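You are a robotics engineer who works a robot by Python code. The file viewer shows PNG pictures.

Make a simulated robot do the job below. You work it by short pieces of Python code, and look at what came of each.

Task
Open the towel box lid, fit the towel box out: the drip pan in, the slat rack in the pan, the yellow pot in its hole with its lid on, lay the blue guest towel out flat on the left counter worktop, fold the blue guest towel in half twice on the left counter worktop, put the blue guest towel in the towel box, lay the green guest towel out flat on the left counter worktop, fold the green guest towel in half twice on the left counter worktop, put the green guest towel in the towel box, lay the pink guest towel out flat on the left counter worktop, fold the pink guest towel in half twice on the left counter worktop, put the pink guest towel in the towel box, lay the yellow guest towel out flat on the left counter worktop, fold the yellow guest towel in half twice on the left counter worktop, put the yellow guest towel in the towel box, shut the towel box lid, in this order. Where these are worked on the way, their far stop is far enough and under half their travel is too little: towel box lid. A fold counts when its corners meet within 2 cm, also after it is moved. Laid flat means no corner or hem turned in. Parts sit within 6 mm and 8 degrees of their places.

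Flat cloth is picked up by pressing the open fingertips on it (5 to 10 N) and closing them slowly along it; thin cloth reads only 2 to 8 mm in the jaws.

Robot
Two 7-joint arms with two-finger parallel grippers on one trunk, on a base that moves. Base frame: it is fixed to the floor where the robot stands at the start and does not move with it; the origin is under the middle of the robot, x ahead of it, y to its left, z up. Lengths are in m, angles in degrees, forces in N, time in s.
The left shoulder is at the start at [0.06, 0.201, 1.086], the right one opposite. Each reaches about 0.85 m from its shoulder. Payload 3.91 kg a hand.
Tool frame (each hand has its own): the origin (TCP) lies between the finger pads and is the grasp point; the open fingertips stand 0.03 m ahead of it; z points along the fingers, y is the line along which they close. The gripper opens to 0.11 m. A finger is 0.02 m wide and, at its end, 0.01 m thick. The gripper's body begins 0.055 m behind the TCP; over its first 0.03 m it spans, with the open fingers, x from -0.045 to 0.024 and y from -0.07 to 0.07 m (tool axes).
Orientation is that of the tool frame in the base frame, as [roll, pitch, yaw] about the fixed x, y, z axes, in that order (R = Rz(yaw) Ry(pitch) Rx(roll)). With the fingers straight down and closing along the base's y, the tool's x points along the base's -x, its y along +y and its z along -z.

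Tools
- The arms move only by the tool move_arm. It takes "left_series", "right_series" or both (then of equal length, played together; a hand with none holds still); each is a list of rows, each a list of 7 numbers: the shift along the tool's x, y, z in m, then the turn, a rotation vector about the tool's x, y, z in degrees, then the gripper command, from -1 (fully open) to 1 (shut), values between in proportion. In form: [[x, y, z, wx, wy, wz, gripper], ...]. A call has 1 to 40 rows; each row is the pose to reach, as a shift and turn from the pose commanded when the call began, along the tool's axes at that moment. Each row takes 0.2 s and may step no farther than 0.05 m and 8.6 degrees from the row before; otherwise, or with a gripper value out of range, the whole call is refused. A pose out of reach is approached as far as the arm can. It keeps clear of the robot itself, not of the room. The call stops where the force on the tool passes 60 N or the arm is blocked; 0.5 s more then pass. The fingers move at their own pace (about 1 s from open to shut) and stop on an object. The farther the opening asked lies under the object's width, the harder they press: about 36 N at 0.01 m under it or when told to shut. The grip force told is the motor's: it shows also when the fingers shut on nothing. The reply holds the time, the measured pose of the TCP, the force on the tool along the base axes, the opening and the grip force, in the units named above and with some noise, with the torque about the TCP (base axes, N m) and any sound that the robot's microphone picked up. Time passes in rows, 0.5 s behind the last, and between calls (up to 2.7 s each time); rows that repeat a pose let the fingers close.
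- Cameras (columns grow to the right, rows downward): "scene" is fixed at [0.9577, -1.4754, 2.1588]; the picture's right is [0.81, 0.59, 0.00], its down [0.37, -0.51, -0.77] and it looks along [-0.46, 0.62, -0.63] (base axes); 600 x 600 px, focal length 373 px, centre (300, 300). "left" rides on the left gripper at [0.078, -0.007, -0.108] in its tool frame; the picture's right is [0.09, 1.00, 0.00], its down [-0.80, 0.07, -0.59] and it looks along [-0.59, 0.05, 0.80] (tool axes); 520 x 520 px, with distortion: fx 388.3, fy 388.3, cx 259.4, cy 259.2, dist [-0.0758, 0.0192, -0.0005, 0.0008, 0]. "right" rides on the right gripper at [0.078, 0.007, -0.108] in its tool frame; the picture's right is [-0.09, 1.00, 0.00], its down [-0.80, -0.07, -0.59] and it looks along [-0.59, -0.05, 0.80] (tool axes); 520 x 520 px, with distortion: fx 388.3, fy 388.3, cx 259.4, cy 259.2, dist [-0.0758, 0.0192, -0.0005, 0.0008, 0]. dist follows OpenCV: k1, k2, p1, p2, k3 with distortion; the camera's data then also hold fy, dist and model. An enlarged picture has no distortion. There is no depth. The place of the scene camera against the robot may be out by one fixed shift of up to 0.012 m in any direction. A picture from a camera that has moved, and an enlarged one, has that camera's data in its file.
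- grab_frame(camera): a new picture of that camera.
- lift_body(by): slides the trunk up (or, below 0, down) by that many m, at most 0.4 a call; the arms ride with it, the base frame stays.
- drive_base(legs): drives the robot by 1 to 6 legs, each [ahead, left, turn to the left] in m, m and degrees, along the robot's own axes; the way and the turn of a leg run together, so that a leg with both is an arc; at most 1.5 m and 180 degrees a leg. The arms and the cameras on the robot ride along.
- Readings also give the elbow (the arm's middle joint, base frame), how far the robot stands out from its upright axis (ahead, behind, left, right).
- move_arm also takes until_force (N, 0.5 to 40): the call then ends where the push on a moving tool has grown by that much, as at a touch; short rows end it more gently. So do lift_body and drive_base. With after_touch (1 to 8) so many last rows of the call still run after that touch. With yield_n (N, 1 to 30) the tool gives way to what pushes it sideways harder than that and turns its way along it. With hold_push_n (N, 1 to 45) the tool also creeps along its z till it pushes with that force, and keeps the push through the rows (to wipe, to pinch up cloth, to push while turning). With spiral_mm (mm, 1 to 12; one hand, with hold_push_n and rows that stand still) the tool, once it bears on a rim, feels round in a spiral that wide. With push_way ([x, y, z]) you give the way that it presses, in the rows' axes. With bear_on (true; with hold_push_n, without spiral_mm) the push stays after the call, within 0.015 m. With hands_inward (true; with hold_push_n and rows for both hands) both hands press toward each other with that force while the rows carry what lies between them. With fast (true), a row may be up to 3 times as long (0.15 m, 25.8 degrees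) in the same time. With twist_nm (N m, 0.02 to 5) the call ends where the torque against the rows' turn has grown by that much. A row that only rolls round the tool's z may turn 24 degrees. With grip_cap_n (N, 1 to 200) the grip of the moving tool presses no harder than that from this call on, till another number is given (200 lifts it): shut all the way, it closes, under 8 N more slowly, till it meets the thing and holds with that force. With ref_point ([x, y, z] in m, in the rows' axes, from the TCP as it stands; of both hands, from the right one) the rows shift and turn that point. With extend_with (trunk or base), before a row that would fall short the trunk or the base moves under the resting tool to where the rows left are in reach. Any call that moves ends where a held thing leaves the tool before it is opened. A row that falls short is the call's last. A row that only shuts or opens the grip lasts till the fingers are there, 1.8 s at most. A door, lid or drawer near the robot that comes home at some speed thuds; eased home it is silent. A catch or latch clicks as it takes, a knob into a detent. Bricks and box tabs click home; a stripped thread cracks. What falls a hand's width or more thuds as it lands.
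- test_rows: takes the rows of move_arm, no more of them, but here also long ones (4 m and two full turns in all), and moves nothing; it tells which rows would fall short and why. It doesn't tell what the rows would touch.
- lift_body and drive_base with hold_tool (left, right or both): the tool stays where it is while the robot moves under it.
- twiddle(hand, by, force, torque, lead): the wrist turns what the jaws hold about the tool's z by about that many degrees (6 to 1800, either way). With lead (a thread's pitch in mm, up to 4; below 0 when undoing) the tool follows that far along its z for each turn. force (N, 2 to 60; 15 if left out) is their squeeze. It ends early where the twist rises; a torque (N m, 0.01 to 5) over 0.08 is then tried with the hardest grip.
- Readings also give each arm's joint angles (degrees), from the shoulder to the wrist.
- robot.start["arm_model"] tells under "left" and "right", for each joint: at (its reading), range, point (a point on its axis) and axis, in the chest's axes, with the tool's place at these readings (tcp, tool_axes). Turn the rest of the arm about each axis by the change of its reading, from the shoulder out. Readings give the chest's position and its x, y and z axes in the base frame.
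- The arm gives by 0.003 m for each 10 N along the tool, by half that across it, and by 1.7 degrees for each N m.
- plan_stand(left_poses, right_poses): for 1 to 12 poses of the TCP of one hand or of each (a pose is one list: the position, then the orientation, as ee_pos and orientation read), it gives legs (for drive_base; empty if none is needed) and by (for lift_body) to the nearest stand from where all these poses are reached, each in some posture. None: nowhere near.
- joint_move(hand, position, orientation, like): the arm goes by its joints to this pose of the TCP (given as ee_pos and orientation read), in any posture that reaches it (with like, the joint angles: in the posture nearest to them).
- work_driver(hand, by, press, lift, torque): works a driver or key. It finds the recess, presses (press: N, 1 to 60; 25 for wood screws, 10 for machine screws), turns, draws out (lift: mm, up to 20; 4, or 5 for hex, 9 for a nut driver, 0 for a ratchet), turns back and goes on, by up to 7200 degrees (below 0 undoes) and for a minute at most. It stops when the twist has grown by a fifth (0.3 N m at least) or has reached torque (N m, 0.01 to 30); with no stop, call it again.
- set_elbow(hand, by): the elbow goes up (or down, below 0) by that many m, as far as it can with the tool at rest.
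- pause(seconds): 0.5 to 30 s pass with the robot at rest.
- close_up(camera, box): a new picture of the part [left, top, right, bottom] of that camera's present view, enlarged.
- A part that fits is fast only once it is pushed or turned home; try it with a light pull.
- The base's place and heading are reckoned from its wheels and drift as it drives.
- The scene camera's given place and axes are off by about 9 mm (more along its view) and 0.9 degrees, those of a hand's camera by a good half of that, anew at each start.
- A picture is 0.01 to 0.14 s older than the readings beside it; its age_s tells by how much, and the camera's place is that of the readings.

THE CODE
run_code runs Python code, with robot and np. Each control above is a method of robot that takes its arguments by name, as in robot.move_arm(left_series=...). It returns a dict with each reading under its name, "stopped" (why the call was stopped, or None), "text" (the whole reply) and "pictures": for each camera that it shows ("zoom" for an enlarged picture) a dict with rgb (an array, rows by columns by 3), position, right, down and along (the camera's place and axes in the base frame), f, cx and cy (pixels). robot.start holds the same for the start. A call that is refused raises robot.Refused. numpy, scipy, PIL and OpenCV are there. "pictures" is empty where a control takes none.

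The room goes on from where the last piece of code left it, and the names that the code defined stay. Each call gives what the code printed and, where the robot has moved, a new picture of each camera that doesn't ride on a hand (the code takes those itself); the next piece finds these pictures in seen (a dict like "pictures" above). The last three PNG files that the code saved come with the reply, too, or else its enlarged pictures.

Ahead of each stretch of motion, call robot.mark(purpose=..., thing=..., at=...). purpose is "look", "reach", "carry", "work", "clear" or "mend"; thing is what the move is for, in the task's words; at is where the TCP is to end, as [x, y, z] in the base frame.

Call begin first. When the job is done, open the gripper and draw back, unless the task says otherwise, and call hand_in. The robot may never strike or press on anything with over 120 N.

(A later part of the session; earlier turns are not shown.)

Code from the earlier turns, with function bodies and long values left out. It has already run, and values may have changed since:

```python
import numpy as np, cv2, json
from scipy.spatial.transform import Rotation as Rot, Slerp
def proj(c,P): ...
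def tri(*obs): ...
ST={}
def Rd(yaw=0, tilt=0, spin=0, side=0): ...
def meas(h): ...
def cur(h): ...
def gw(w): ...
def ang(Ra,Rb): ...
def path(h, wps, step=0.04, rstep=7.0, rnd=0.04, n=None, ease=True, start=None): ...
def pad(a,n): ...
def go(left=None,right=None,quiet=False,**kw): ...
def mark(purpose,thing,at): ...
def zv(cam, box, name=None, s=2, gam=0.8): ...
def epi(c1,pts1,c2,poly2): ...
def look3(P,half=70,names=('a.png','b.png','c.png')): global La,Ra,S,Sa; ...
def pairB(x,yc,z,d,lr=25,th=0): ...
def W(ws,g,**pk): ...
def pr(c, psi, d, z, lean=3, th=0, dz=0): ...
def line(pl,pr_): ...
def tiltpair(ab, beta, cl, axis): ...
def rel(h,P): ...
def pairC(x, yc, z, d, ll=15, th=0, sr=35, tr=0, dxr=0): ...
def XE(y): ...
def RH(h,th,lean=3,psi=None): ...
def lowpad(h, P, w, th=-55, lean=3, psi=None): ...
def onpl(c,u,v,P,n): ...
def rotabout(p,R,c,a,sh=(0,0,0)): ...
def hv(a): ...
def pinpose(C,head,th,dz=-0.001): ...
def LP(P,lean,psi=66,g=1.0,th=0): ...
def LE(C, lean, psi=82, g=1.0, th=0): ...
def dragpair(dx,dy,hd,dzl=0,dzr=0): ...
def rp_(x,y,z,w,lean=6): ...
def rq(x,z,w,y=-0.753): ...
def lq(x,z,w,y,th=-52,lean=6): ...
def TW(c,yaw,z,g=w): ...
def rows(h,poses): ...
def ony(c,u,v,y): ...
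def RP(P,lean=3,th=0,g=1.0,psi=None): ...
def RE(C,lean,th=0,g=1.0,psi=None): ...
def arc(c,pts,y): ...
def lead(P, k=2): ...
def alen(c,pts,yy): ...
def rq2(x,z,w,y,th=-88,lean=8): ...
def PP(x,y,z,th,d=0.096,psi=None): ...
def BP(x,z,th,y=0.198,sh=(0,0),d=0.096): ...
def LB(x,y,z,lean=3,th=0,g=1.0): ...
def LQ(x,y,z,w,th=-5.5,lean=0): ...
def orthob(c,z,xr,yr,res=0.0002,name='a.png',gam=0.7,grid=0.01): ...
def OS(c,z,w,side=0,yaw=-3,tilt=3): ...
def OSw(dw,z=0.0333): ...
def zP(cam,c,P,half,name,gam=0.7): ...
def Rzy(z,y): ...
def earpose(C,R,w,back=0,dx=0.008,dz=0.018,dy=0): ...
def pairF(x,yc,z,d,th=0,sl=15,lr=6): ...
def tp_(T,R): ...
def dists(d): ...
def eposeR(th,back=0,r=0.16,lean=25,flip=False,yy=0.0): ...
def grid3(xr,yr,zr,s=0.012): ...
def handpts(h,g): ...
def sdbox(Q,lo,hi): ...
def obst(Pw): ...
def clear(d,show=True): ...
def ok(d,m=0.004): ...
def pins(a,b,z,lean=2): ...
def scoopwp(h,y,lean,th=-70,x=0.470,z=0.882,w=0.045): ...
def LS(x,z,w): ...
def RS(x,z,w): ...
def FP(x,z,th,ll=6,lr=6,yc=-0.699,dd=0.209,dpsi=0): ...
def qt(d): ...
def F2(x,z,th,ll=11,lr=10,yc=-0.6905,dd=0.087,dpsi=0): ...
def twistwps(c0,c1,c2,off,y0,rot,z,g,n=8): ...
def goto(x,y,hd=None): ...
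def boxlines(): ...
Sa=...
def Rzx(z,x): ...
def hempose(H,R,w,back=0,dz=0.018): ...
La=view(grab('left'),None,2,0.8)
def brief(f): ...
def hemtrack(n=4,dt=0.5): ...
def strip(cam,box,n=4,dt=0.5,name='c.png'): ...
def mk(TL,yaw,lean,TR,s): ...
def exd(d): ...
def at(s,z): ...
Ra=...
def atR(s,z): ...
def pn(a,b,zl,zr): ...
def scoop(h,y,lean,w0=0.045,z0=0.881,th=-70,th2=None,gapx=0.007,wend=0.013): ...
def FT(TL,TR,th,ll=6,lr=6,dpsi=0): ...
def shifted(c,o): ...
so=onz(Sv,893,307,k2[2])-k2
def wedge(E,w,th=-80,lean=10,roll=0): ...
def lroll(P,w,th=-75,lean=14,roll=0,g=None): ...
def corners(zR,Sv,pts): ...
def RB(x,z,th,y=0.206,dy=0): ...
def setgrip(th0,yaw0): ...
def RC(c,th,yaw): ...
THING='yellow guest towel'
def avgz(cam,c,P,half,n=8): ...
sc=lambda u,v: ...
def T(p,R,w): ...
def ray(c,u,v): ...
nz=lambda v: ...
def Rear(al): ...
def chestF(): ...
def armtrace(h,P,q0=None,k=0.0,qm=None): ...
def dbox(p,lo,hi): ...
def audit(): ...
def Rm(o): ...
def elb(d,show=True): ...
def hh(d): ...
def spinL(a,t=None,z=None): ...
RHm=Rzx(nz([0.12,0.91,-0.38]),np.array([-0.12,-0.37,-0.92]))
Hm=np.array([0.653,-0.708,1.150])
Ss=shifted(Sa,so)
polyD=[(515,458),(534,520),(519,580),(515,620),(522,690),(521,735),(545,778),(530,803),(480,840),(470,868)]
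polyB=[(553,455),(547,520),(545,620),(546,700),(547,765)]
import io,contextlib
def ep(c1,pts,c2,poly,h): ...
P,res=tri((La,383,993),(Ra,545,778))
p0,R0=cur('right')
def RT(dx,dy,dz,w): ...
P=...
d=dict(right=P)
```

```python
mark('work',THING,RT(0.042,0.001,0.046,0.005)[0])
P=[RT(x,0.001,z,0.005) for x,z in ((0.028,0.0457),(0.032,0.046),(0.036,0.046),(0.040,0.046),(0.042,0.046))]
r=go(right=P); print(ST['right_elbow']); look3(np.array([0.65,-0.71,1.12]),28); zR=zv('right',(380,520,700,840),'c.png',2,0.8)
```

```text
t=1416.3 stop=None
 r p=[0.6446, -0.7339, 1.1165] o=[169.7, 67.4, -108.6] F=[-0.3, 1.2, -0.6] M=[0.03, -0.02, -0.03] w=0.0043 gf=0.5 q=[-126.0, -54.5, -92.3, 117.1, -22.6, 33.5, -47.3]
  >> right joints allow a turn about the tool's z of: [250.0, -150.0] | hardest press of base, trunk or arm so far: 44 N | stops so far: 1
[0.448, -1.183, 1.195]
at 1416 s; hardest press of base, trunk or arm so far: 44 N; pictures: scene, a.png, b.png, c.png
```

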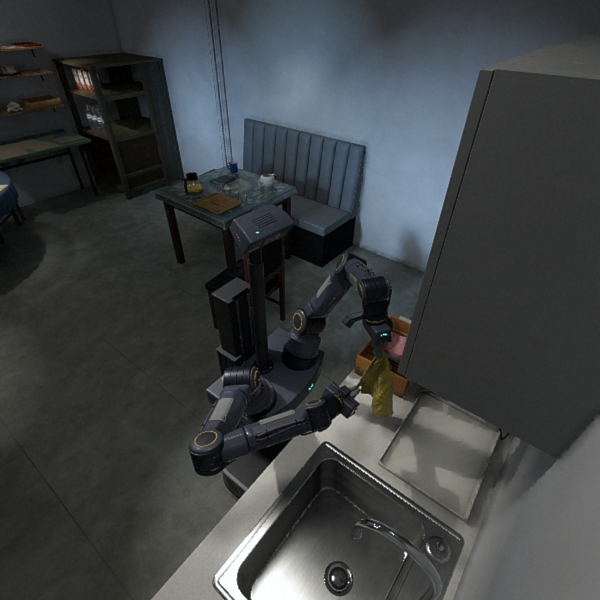

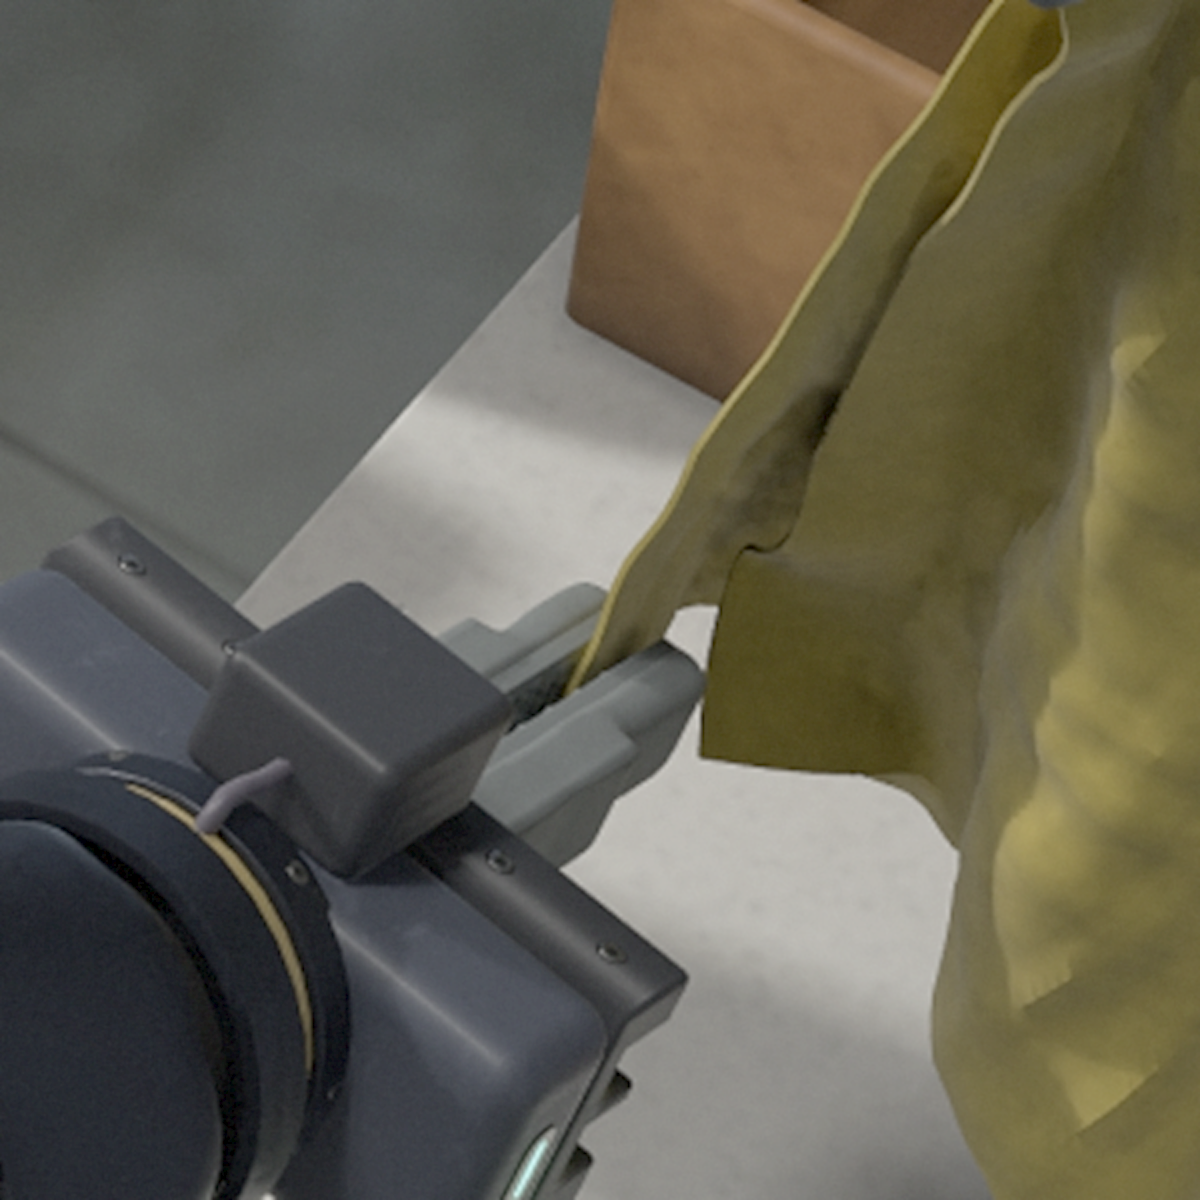

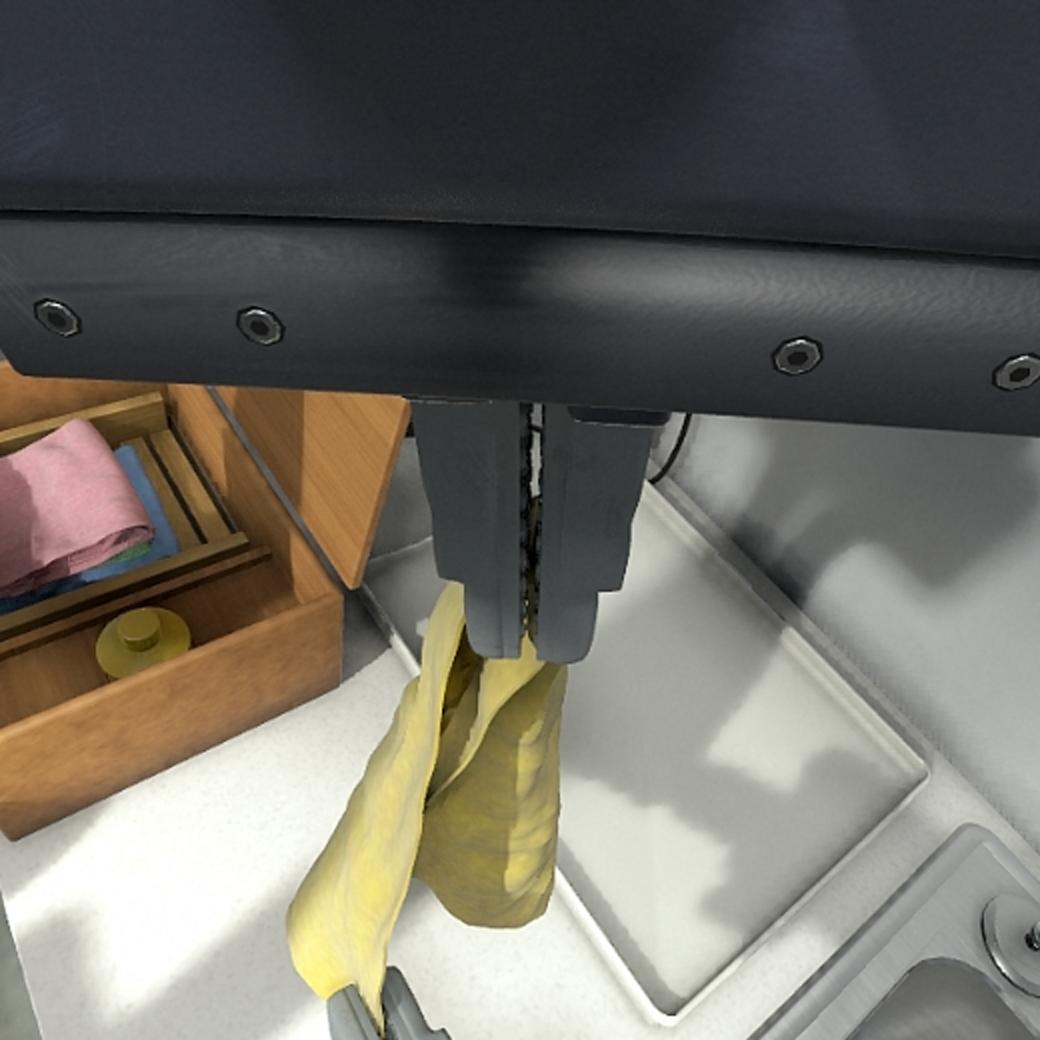

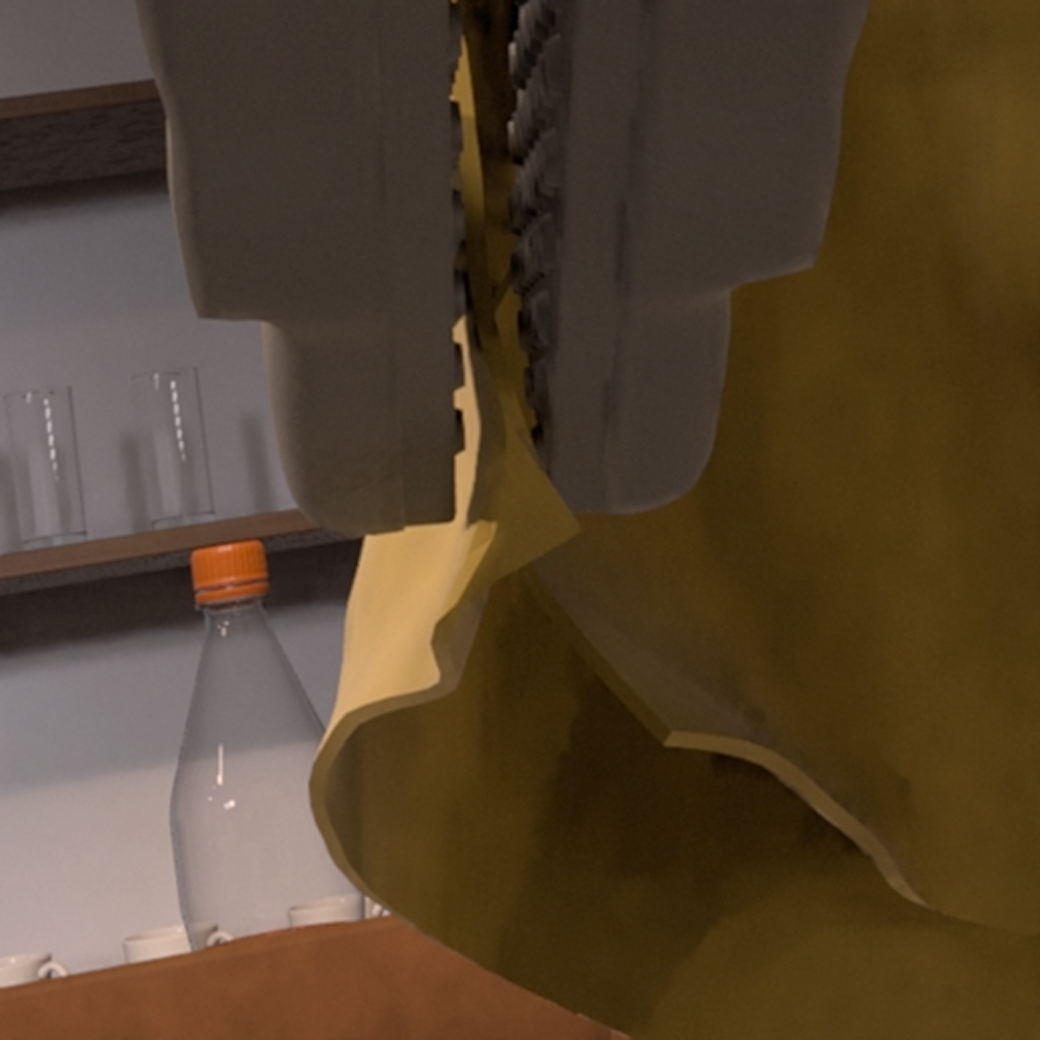

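```python
P=[RT(x,0.001,z,0.005) for x,z in ((0.045,0.046),(0.048,0.046),(0.0505,0.046))]
r=go(right=P); look3(np.array([0.65,-0.71,1.12]),28); zR=zv('right',(440,540,640,740),'c.png',2,0.7)
for P_ in ((0.01,0,0),(0.01,0,-0.019),(0.018,0,-0.019),(0.0,0,-0.019)):
    pm_,Rm_=meas('right'); print(P_,proj(zR,pm_+Rm_@(np.array(P_)+[0,0,0.03])))
```

```text
t=1417.4 stop=None
 r p=[0.6436, -0.7366, 1.1072] o=[169.6, 67.3, -108.6] F=[-0.4, 0.8, -0.7] M=[0.04, -0.03, -0.02] w=0.0043 gf=0.0 q=[-125.3, -55.4, -93.0, 117.8, -23.3, 33.1, -48.1]
  >> right joints allow a turn about the tool's z of: [250.0, -150.0] | hardest press of base, trunk or arm so far: 44 N | stops so far: 1
(0.01, 0, 0) [483.7499 756.5159]
(0.01, 0, -0.019) [488.7896 525.8019]
(0.018, 0, -0.019) [512.8541 737.2505]
(0.0, 0, -0.019) [460.911  280.8383]
at 1419 s; hardest press of base, trunk or arm so far: 44 N; pictures: scene, a.png, b.png, c.png
```

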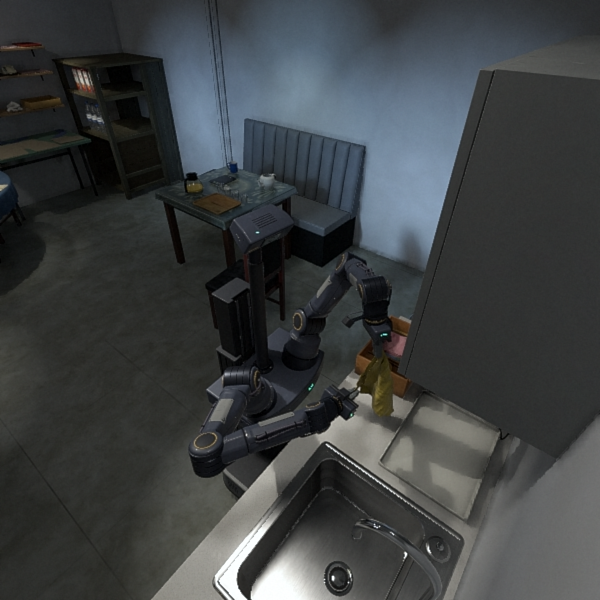

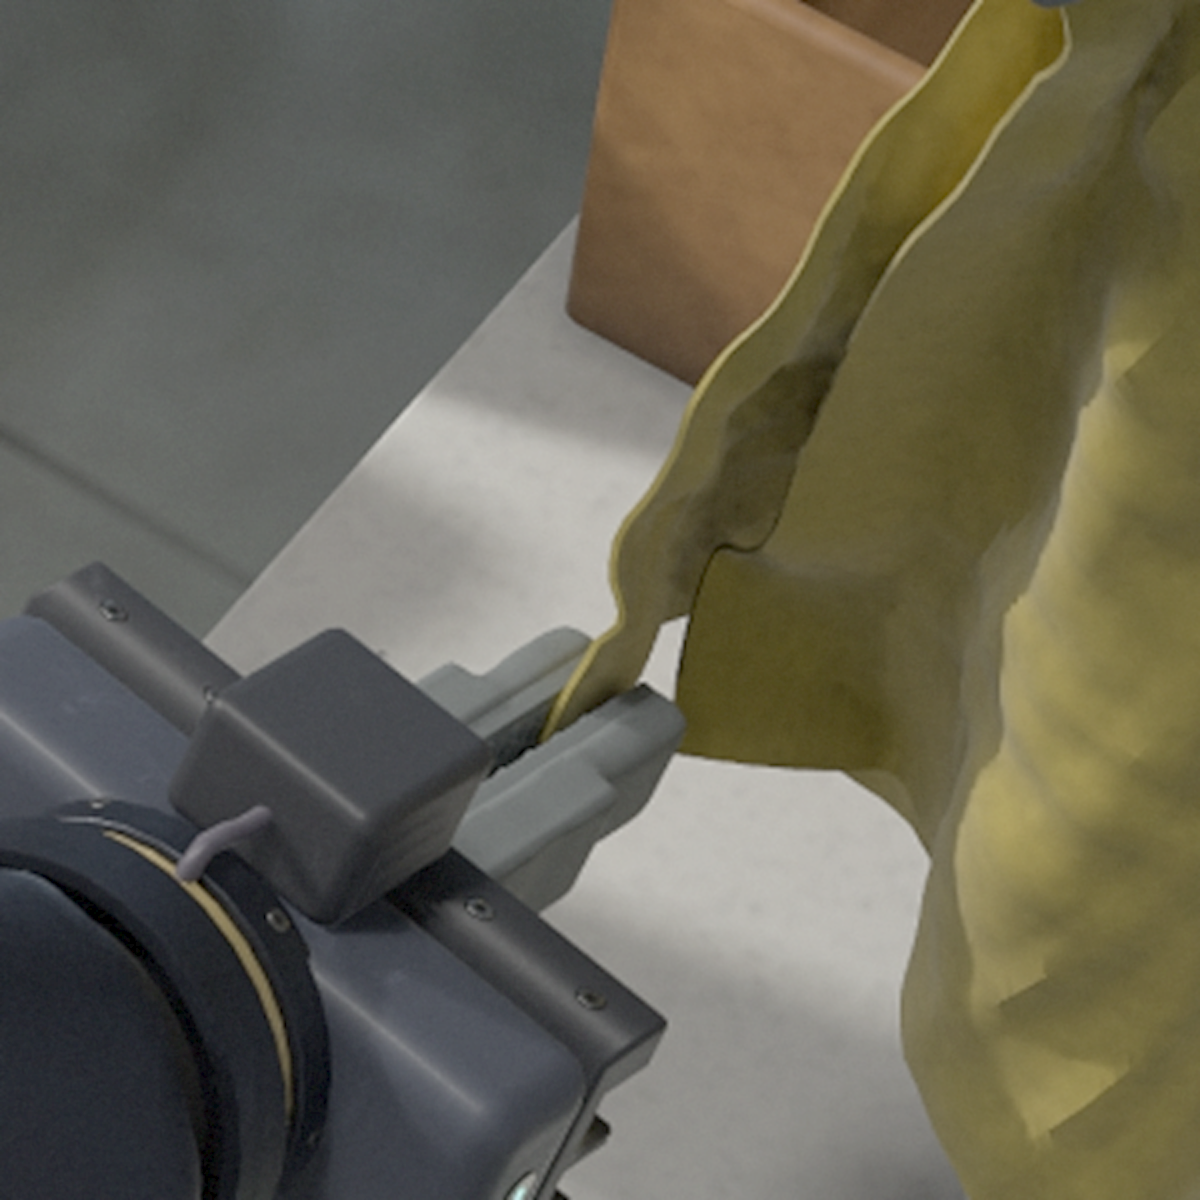

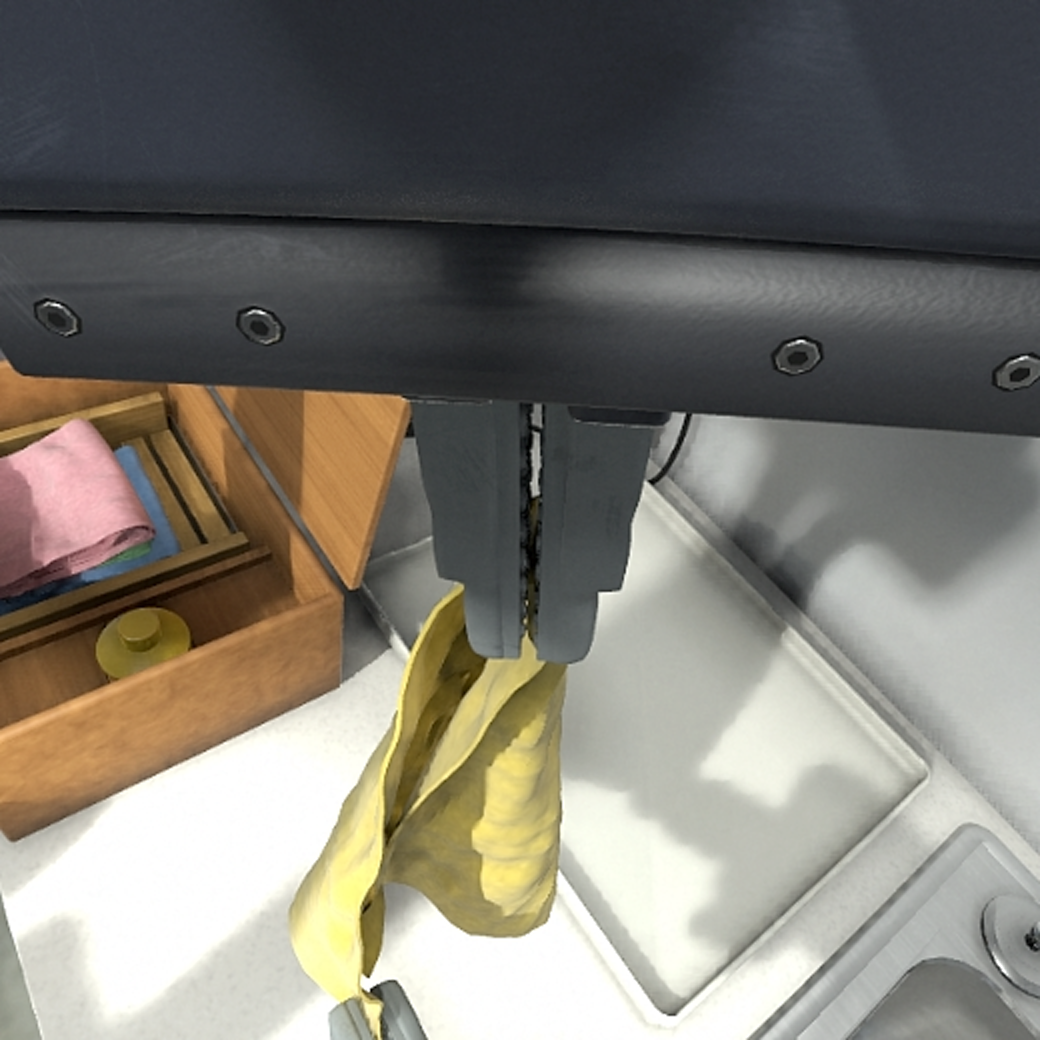

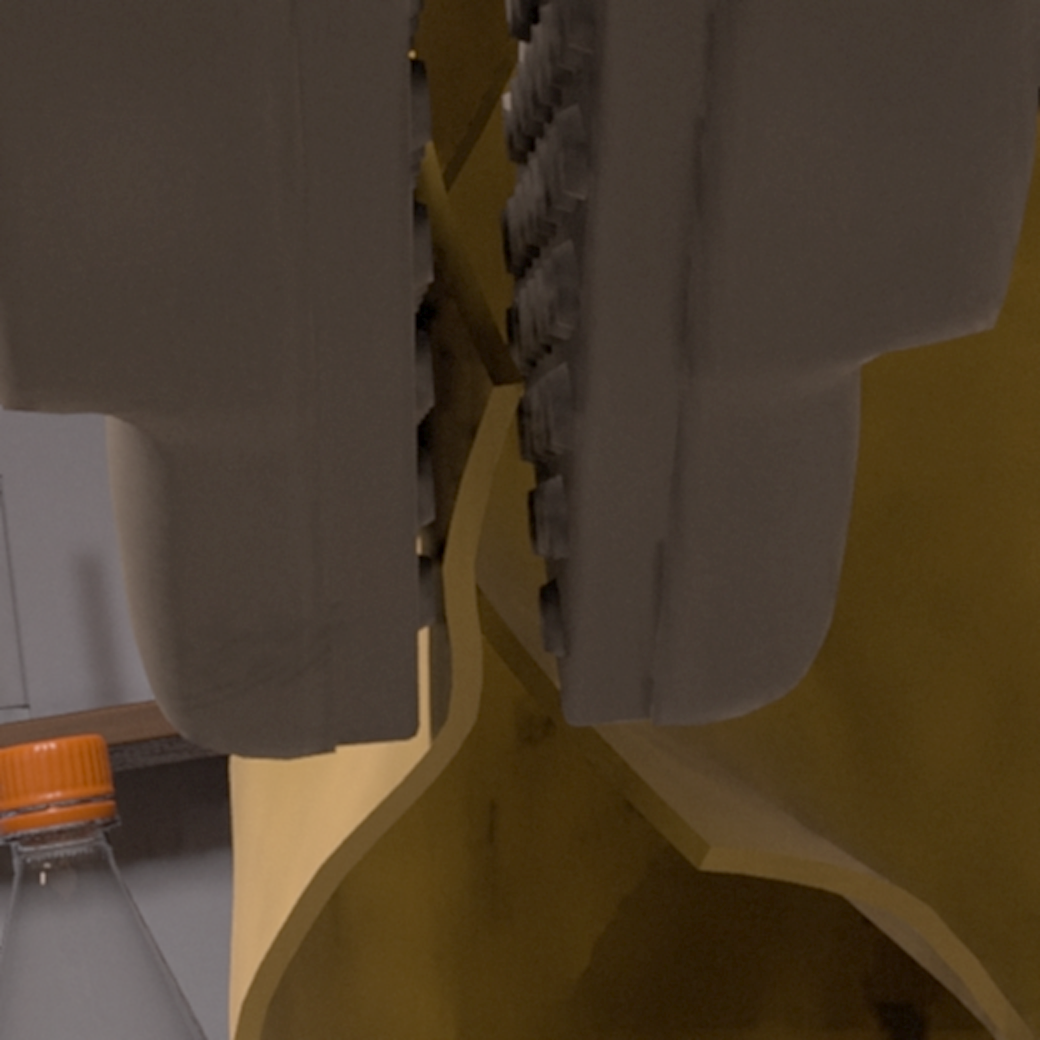

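```python
mark('mend',THING,RT(0.03,0.001,-0.05,0.03)[0])
pl,Rl=cur('left')
def Rtl(alpha,tau):
    a,t=np.radians(alpha),np.radians(tau); h=np.array([np.cos(a),np.sin(a),0])
    return Rzx(h*np.sin(t)-np.array([0,0,1])*np.cos(t),h*np.cos(t)+np.array([0,0,1])*np.sin(t))
RF=Rtl(0,66)
def RLmid(s):
    tau=13+(66-13)*s; return Rtl(0,tau)@Rot.from_euler('z',-228*(1-s),degrees=True).as_matrix()
print(ang(RLmid(0),Rl))
lw=[T([0.69+0.015*s,-0.69+0.005*s,1.285],RLmid(s),None) for s in np.linspace(0,1,7)[1:]]
PL=path('left',lw,rstep=8.0,rnd=0.0)
Rw=Rd(66,70,0)
PR=[RT(0.0505,0.001,0.046,None),RT(0.0505,0.001,0.046,0.022)]+path('right',[RT(0.048,0.001,0.01,0.03),T([0.635,-0.815,1.135],Rw,0.03)],step=0.025,rnd=0.02)
d=dict(left=[(pl,Rl,1.0)]*5+PL,right=PR)
d['right']=pad(d['right'],len(d['left'])); print(len(PL),len(PR))
print(ok(d),elb(d),hh(d))
```

```text
1.7564627512984137
31 8
clearance mm: all over 25
every row is in reach
left arm clear 127 mm (cab, row 4) q end [-38.   7.  19. 106. -79.  63. -96.] elbow [array([ 0.37, -0.4 ,  1.4 ]), array([ 0.35, -0.41,  1.41])]
right arm clear 213 mm (counter, row 1) q end [-95. -49. -75. 125. -14.  33. -53.] elbow [array([ 0.31, -1.22,  1.19]), array([ 0.31, -1.22,  1.21])]
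hands apart 134 mm (row 0)
True True True
at 1419 s; hardest press of base, trunk or arm so far: 44 N; pictures: scene
```

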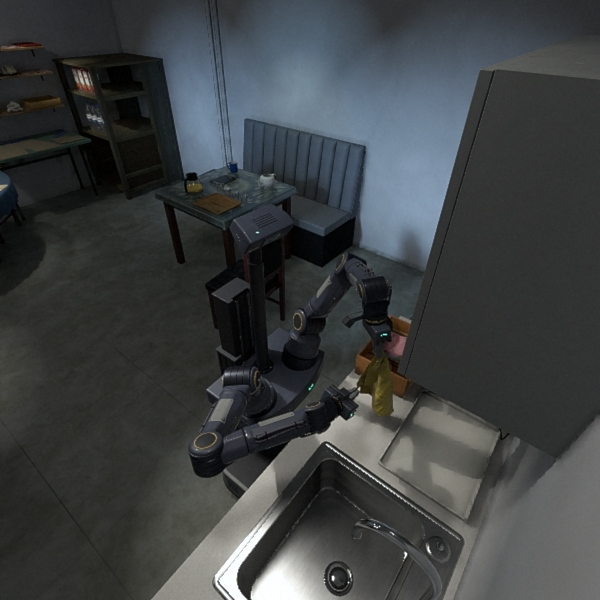

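```python
r=go(**d); print(ST['left_elbow'],ST['right_elbow']); look3(np.array([0.69,-0.70,1.14]),50)
```

```text
t=1427.9 stop=None
 l p=[0.6766, -0.6858, 1.2971] o=[-179.5, -66.0, -0.3] F=[0.8, 0.5, 0.3] M=[-0.08, 0.11, -0.03] w=0.0018 gf=36.1 q=[-10.4, 10.1, 51.0, 106.0, -82.8, 68.7, -95.5]
 r p=[0.6229, -0.8416, 1.145] o=[178.9, 70.0, -114.6] F=[0.1, 0.7, -1.2] M=[0.09, -0.02, 0.01] w=0.0299 gf=0.1 q=[-95.6, -52.0, -72.9, 124.5, -20.0, 35.1, -47.6]
  >> left joints allow a turn about the tool's z of: [70.0, -260.0] | right joints allow a turn about the tool's z of: [300.0, -160.0] | hardest press of base, trunk or arm so far: 44 N | stops so far: 1
[0.372, -0.396, 1.402] [0.311, -1.222, 1.19]
at 1429 s; hardest press of base, trunk or arm so far: 44 N; pictures: scene, a.png, b.png, c.png
```

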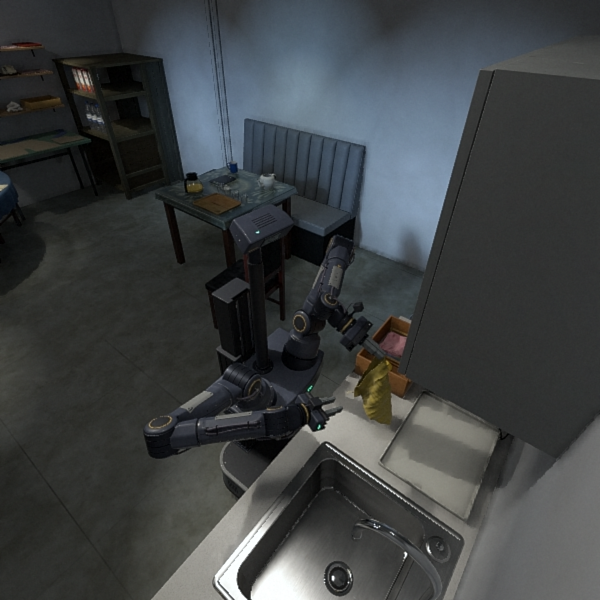

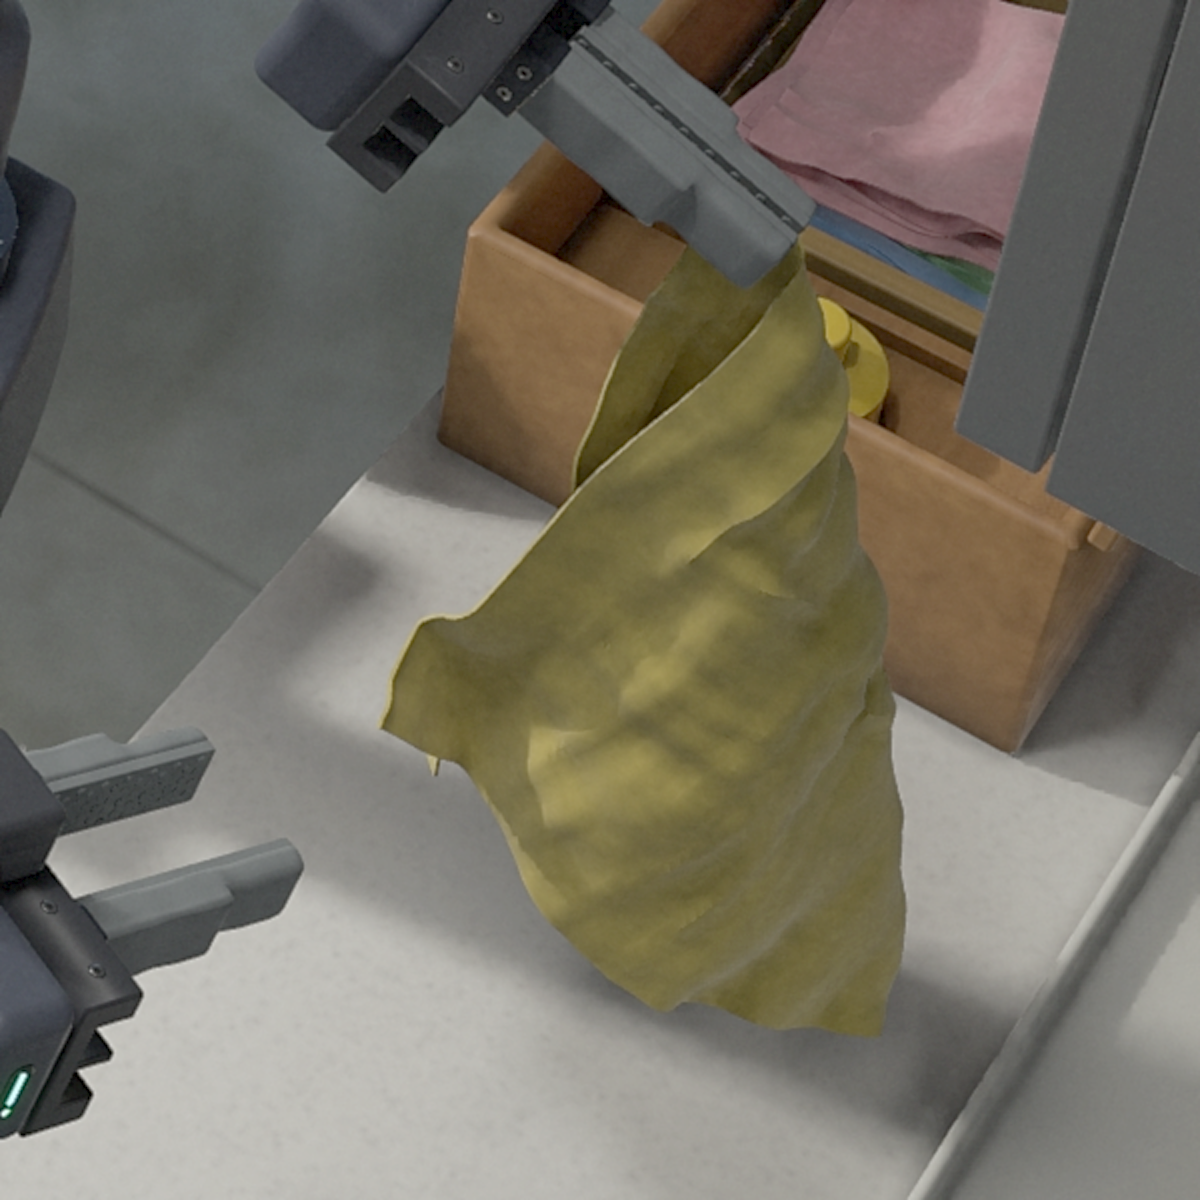

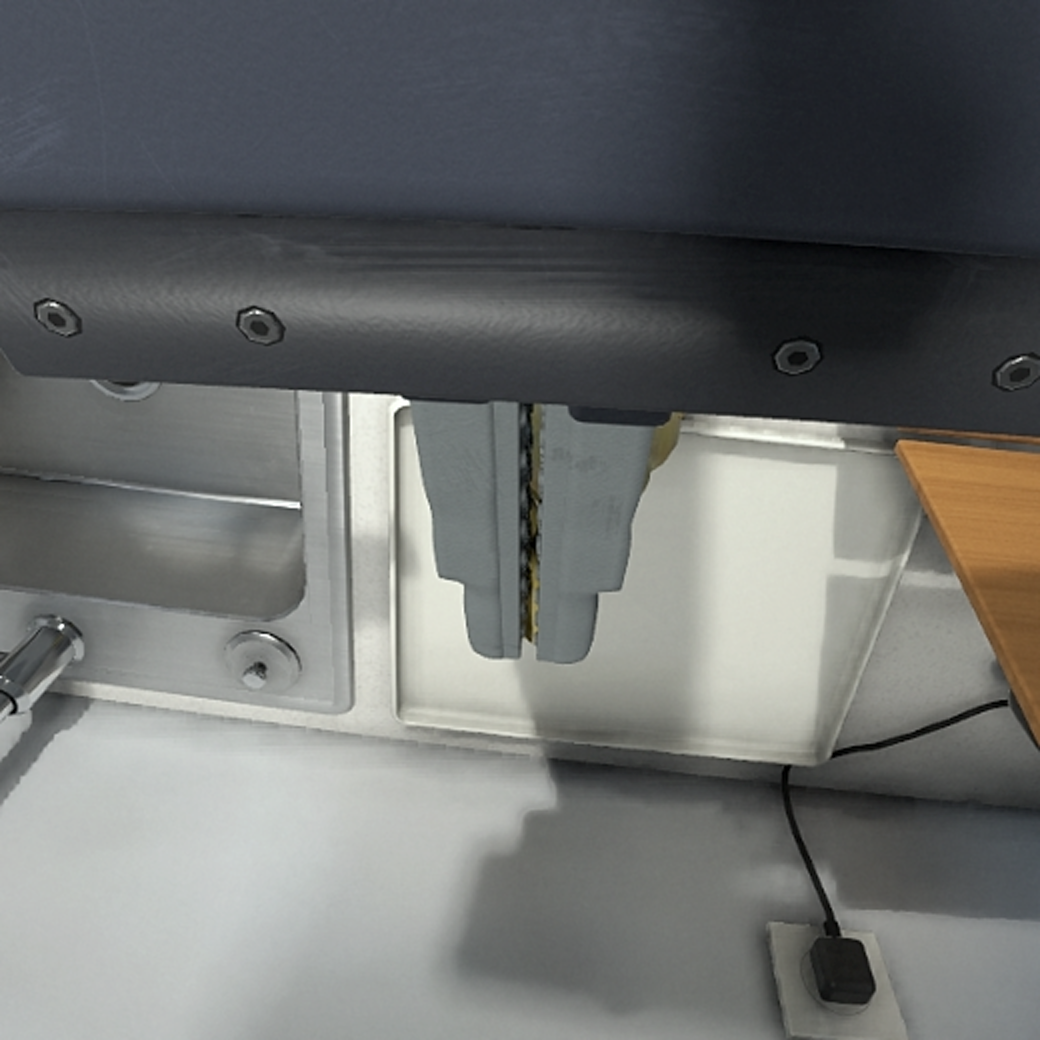

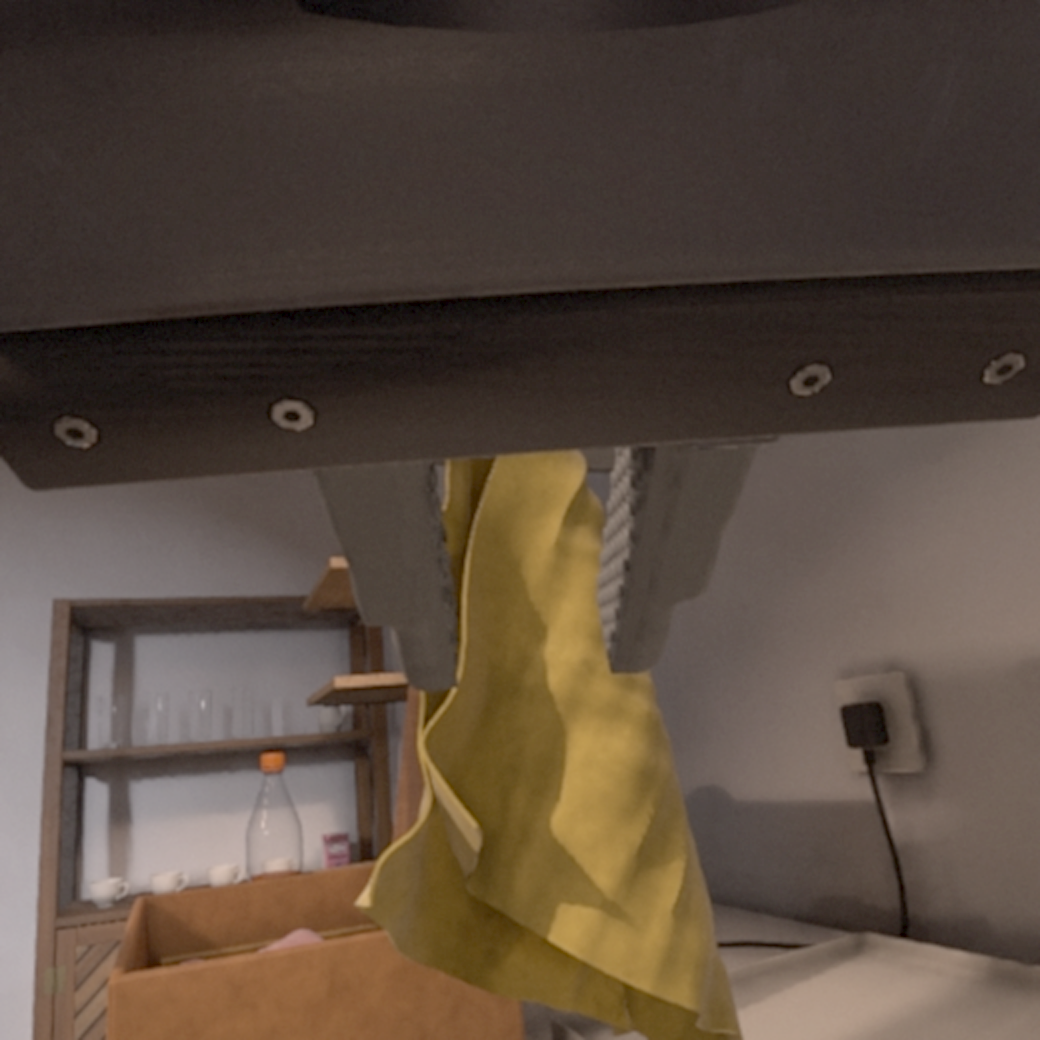

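```python
look3(np.array([0.655,-0.73,1.11]),28)
zR=zv('right',(280,660,620,1000),'c.png',2,0.8)
```

```text
at 1434 s; hardest press of base, trunk or arm so far: 44 N; pictures: a.png, b.png, c.png
```

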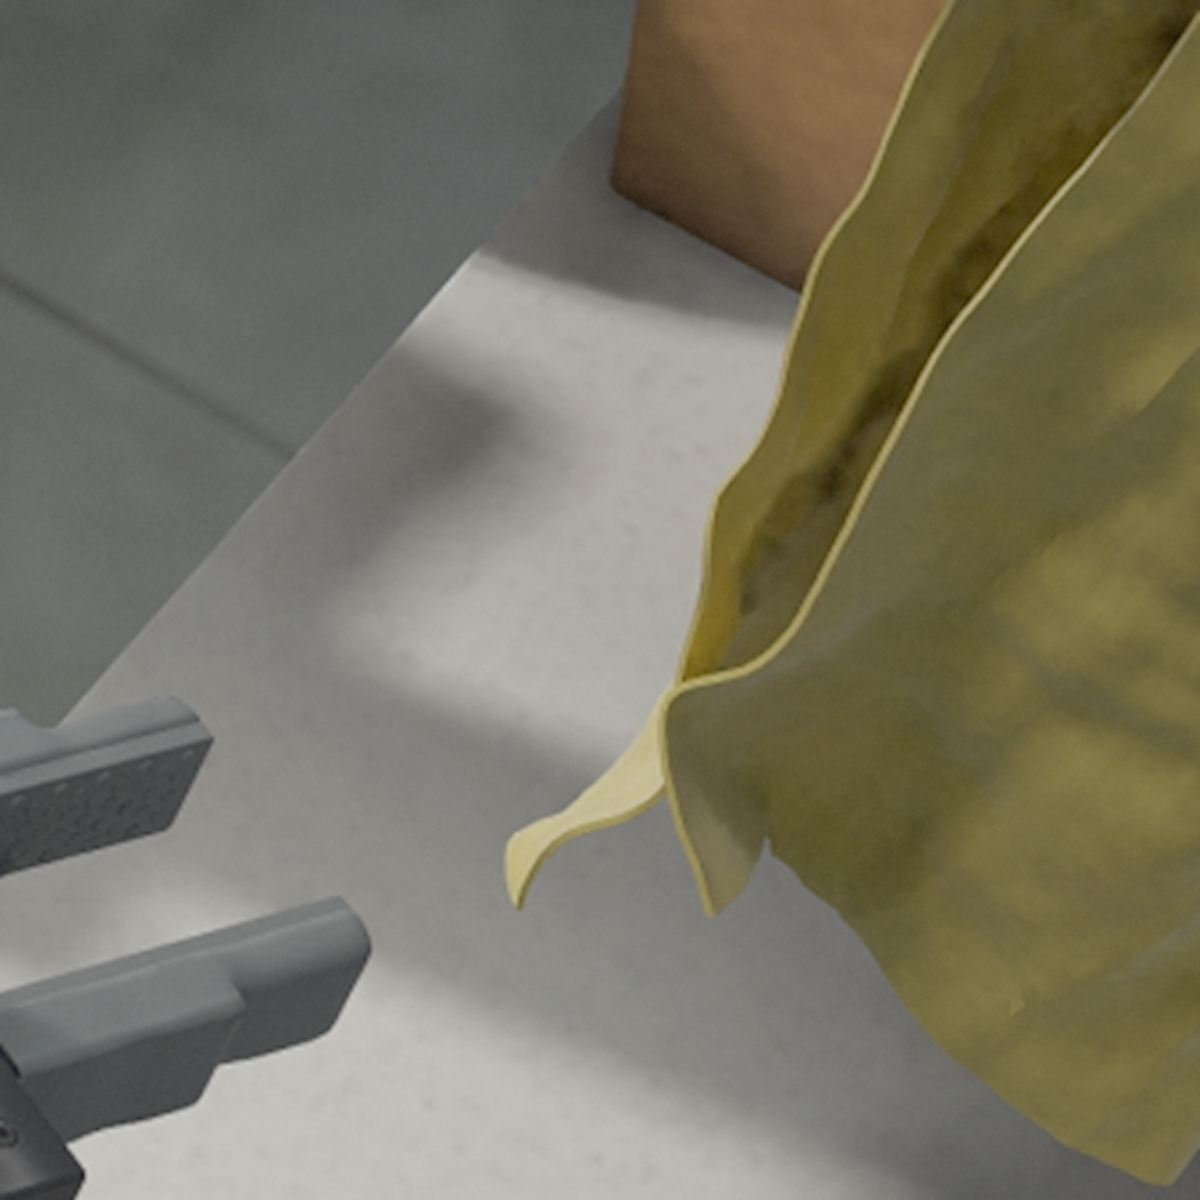

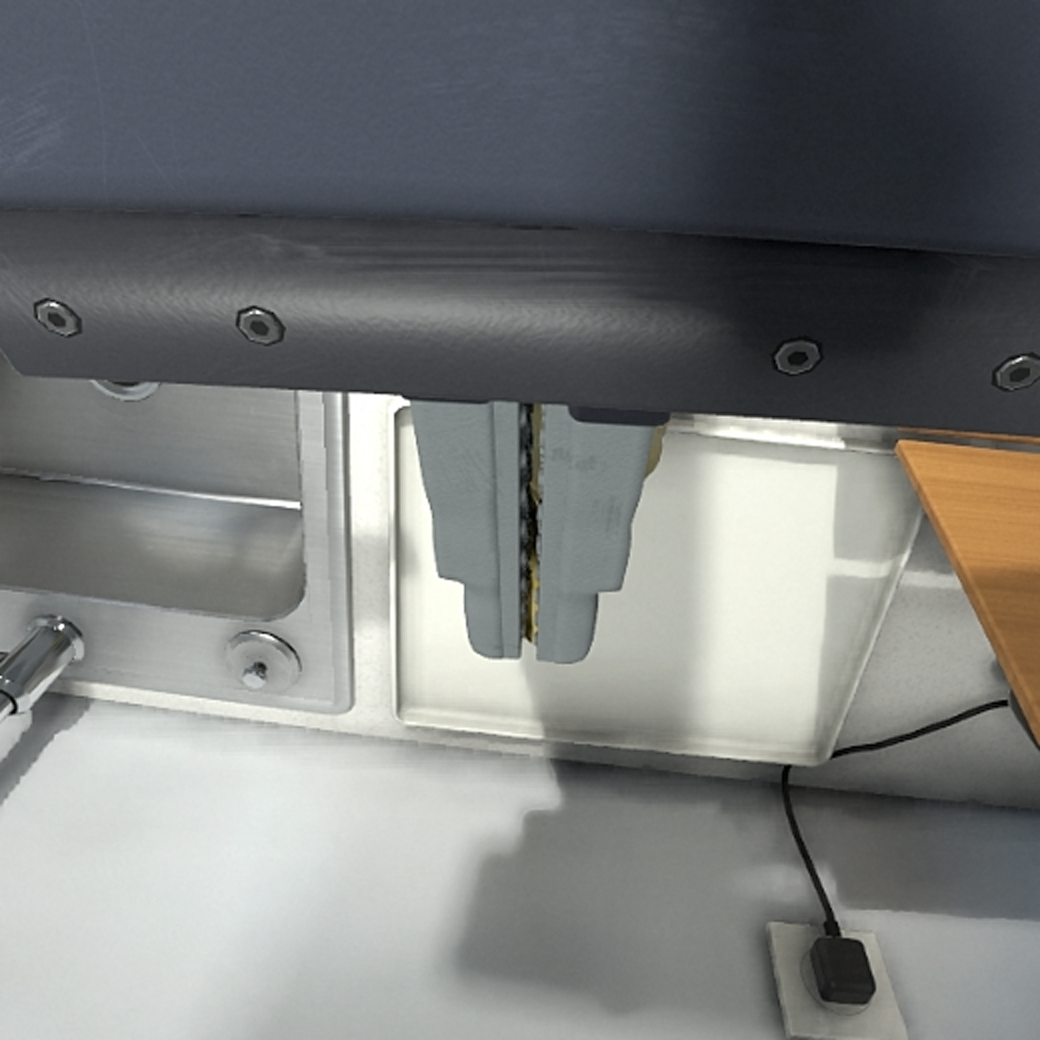

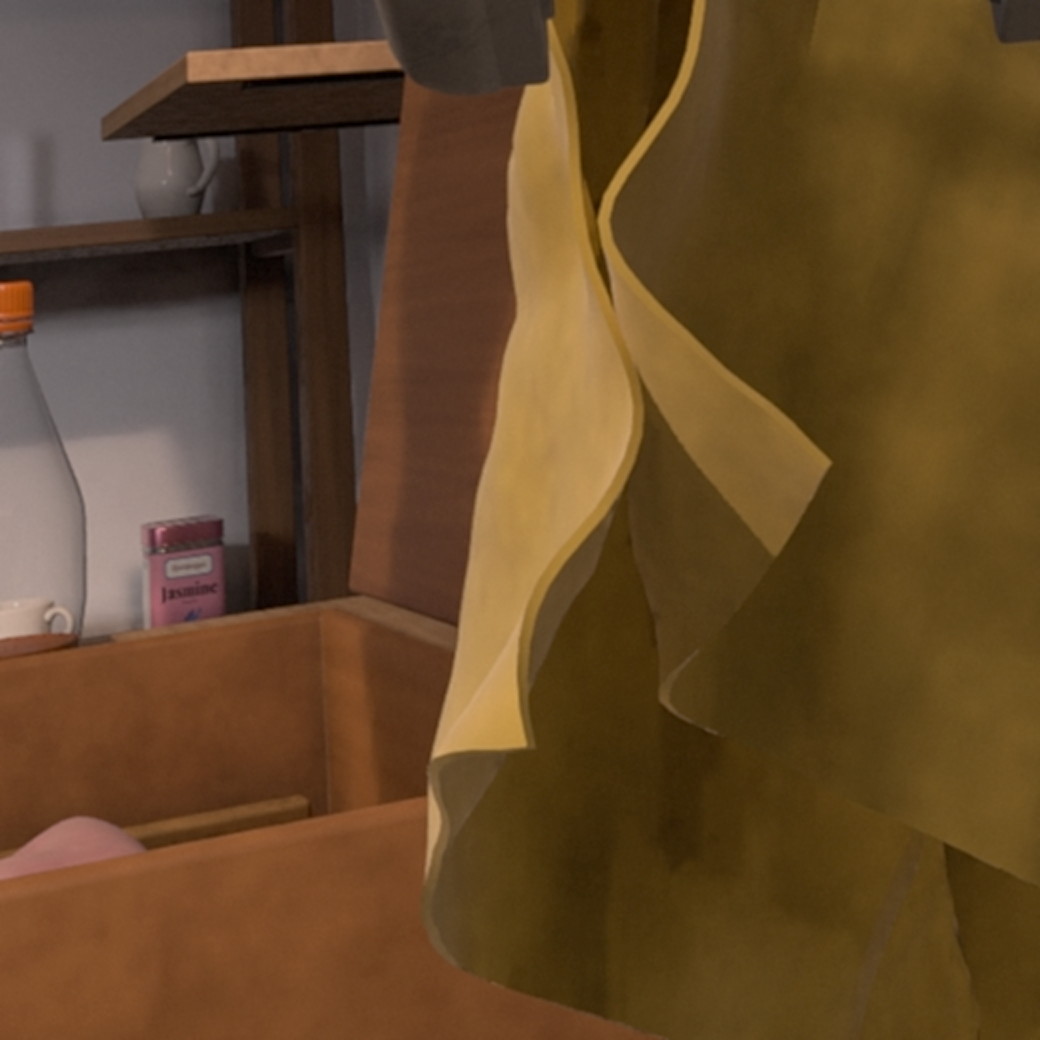

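```python
Ss=shifted(Sa,so)
print('D',tri((Ss,519,909),(zR,533,748))); print('B',tri((Ss,711,915),(zR,830,464)))
polyD=[(550,25),(572,100),(582,200),(610,310),(640,400),(625,480),(570,555),(535,605),(524,660),(533,748)]
HD=ep(Ss,[(720,495),(700,600),(683,675),(663,795),(620,820),(565,835),(535,865)],zR,polyD,'right')
polyB=[(700,10),(680,90),(640,150),(604,215),(620,275),(700,350),(830,464)]
HB=ep(Ss,[(810,600),(770,660),(720,678),(668,700),(668,790),(690,860)],zR,polyB,'right')
strip('right',(300,700,620,1020),n=6,dt=0.5,name='c.png')
```

```text
D (array([ 0.6455, -0.7523,  1.0687]), [0.01, 0.01])
B (array([ 0.6777, -0.7493,  1.0891]), [0.0083, 0.0083])
(720, 495) [ 0.6588 -0.7154  1.1313] [-31.5  17.4  97. ]
(700, 600) [ 0.66   -0.719   1.1094] [-10.   14.7 101.7]
(683, 675) [ 0.6534 -0.7035  1.0673] [ 25.7  26.8 127. ]
(663, 795) [ 0.6548 -0.7186  1.0642] [ 33.2  19.4 115.6]
(620, 820) [ 0.6517 -0.7277  1.0655] [ 35.2  18.6 106.2]
(565, 835) [ 0.6474 -0.7376  1.0678] [36.7 18.6 95.3]
(535, 865) [ 0.6457 -0.7452  1.0687] [38.5 17.2 87.7]
(810, 600) [ 0.6732 -0.7065  1.1066] [-13.1   7.7 118.4]
(770, 660) [ 0.6726 -0.7176  1.1027] [ -5.9   3.7 109.9]
(720, 678) [ 0.6682 -0.726   1.1035] [ -3.4   4.4 100.8]
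(668, 700) [ 0.664 -0.735  1.104] [-0.5  4.7 91.3]
(668, 790) [ 0.6698 -0.7436  1.0954] [ 9.5 -4.1 89. ]
(690, 860) [ 0.6745 -0.7471  1.0912] [13.9 -9.8 89.1]
at 1436 s; hardest press of base, trunk or arm so far: 44 N; pictures: scene, c.png
```

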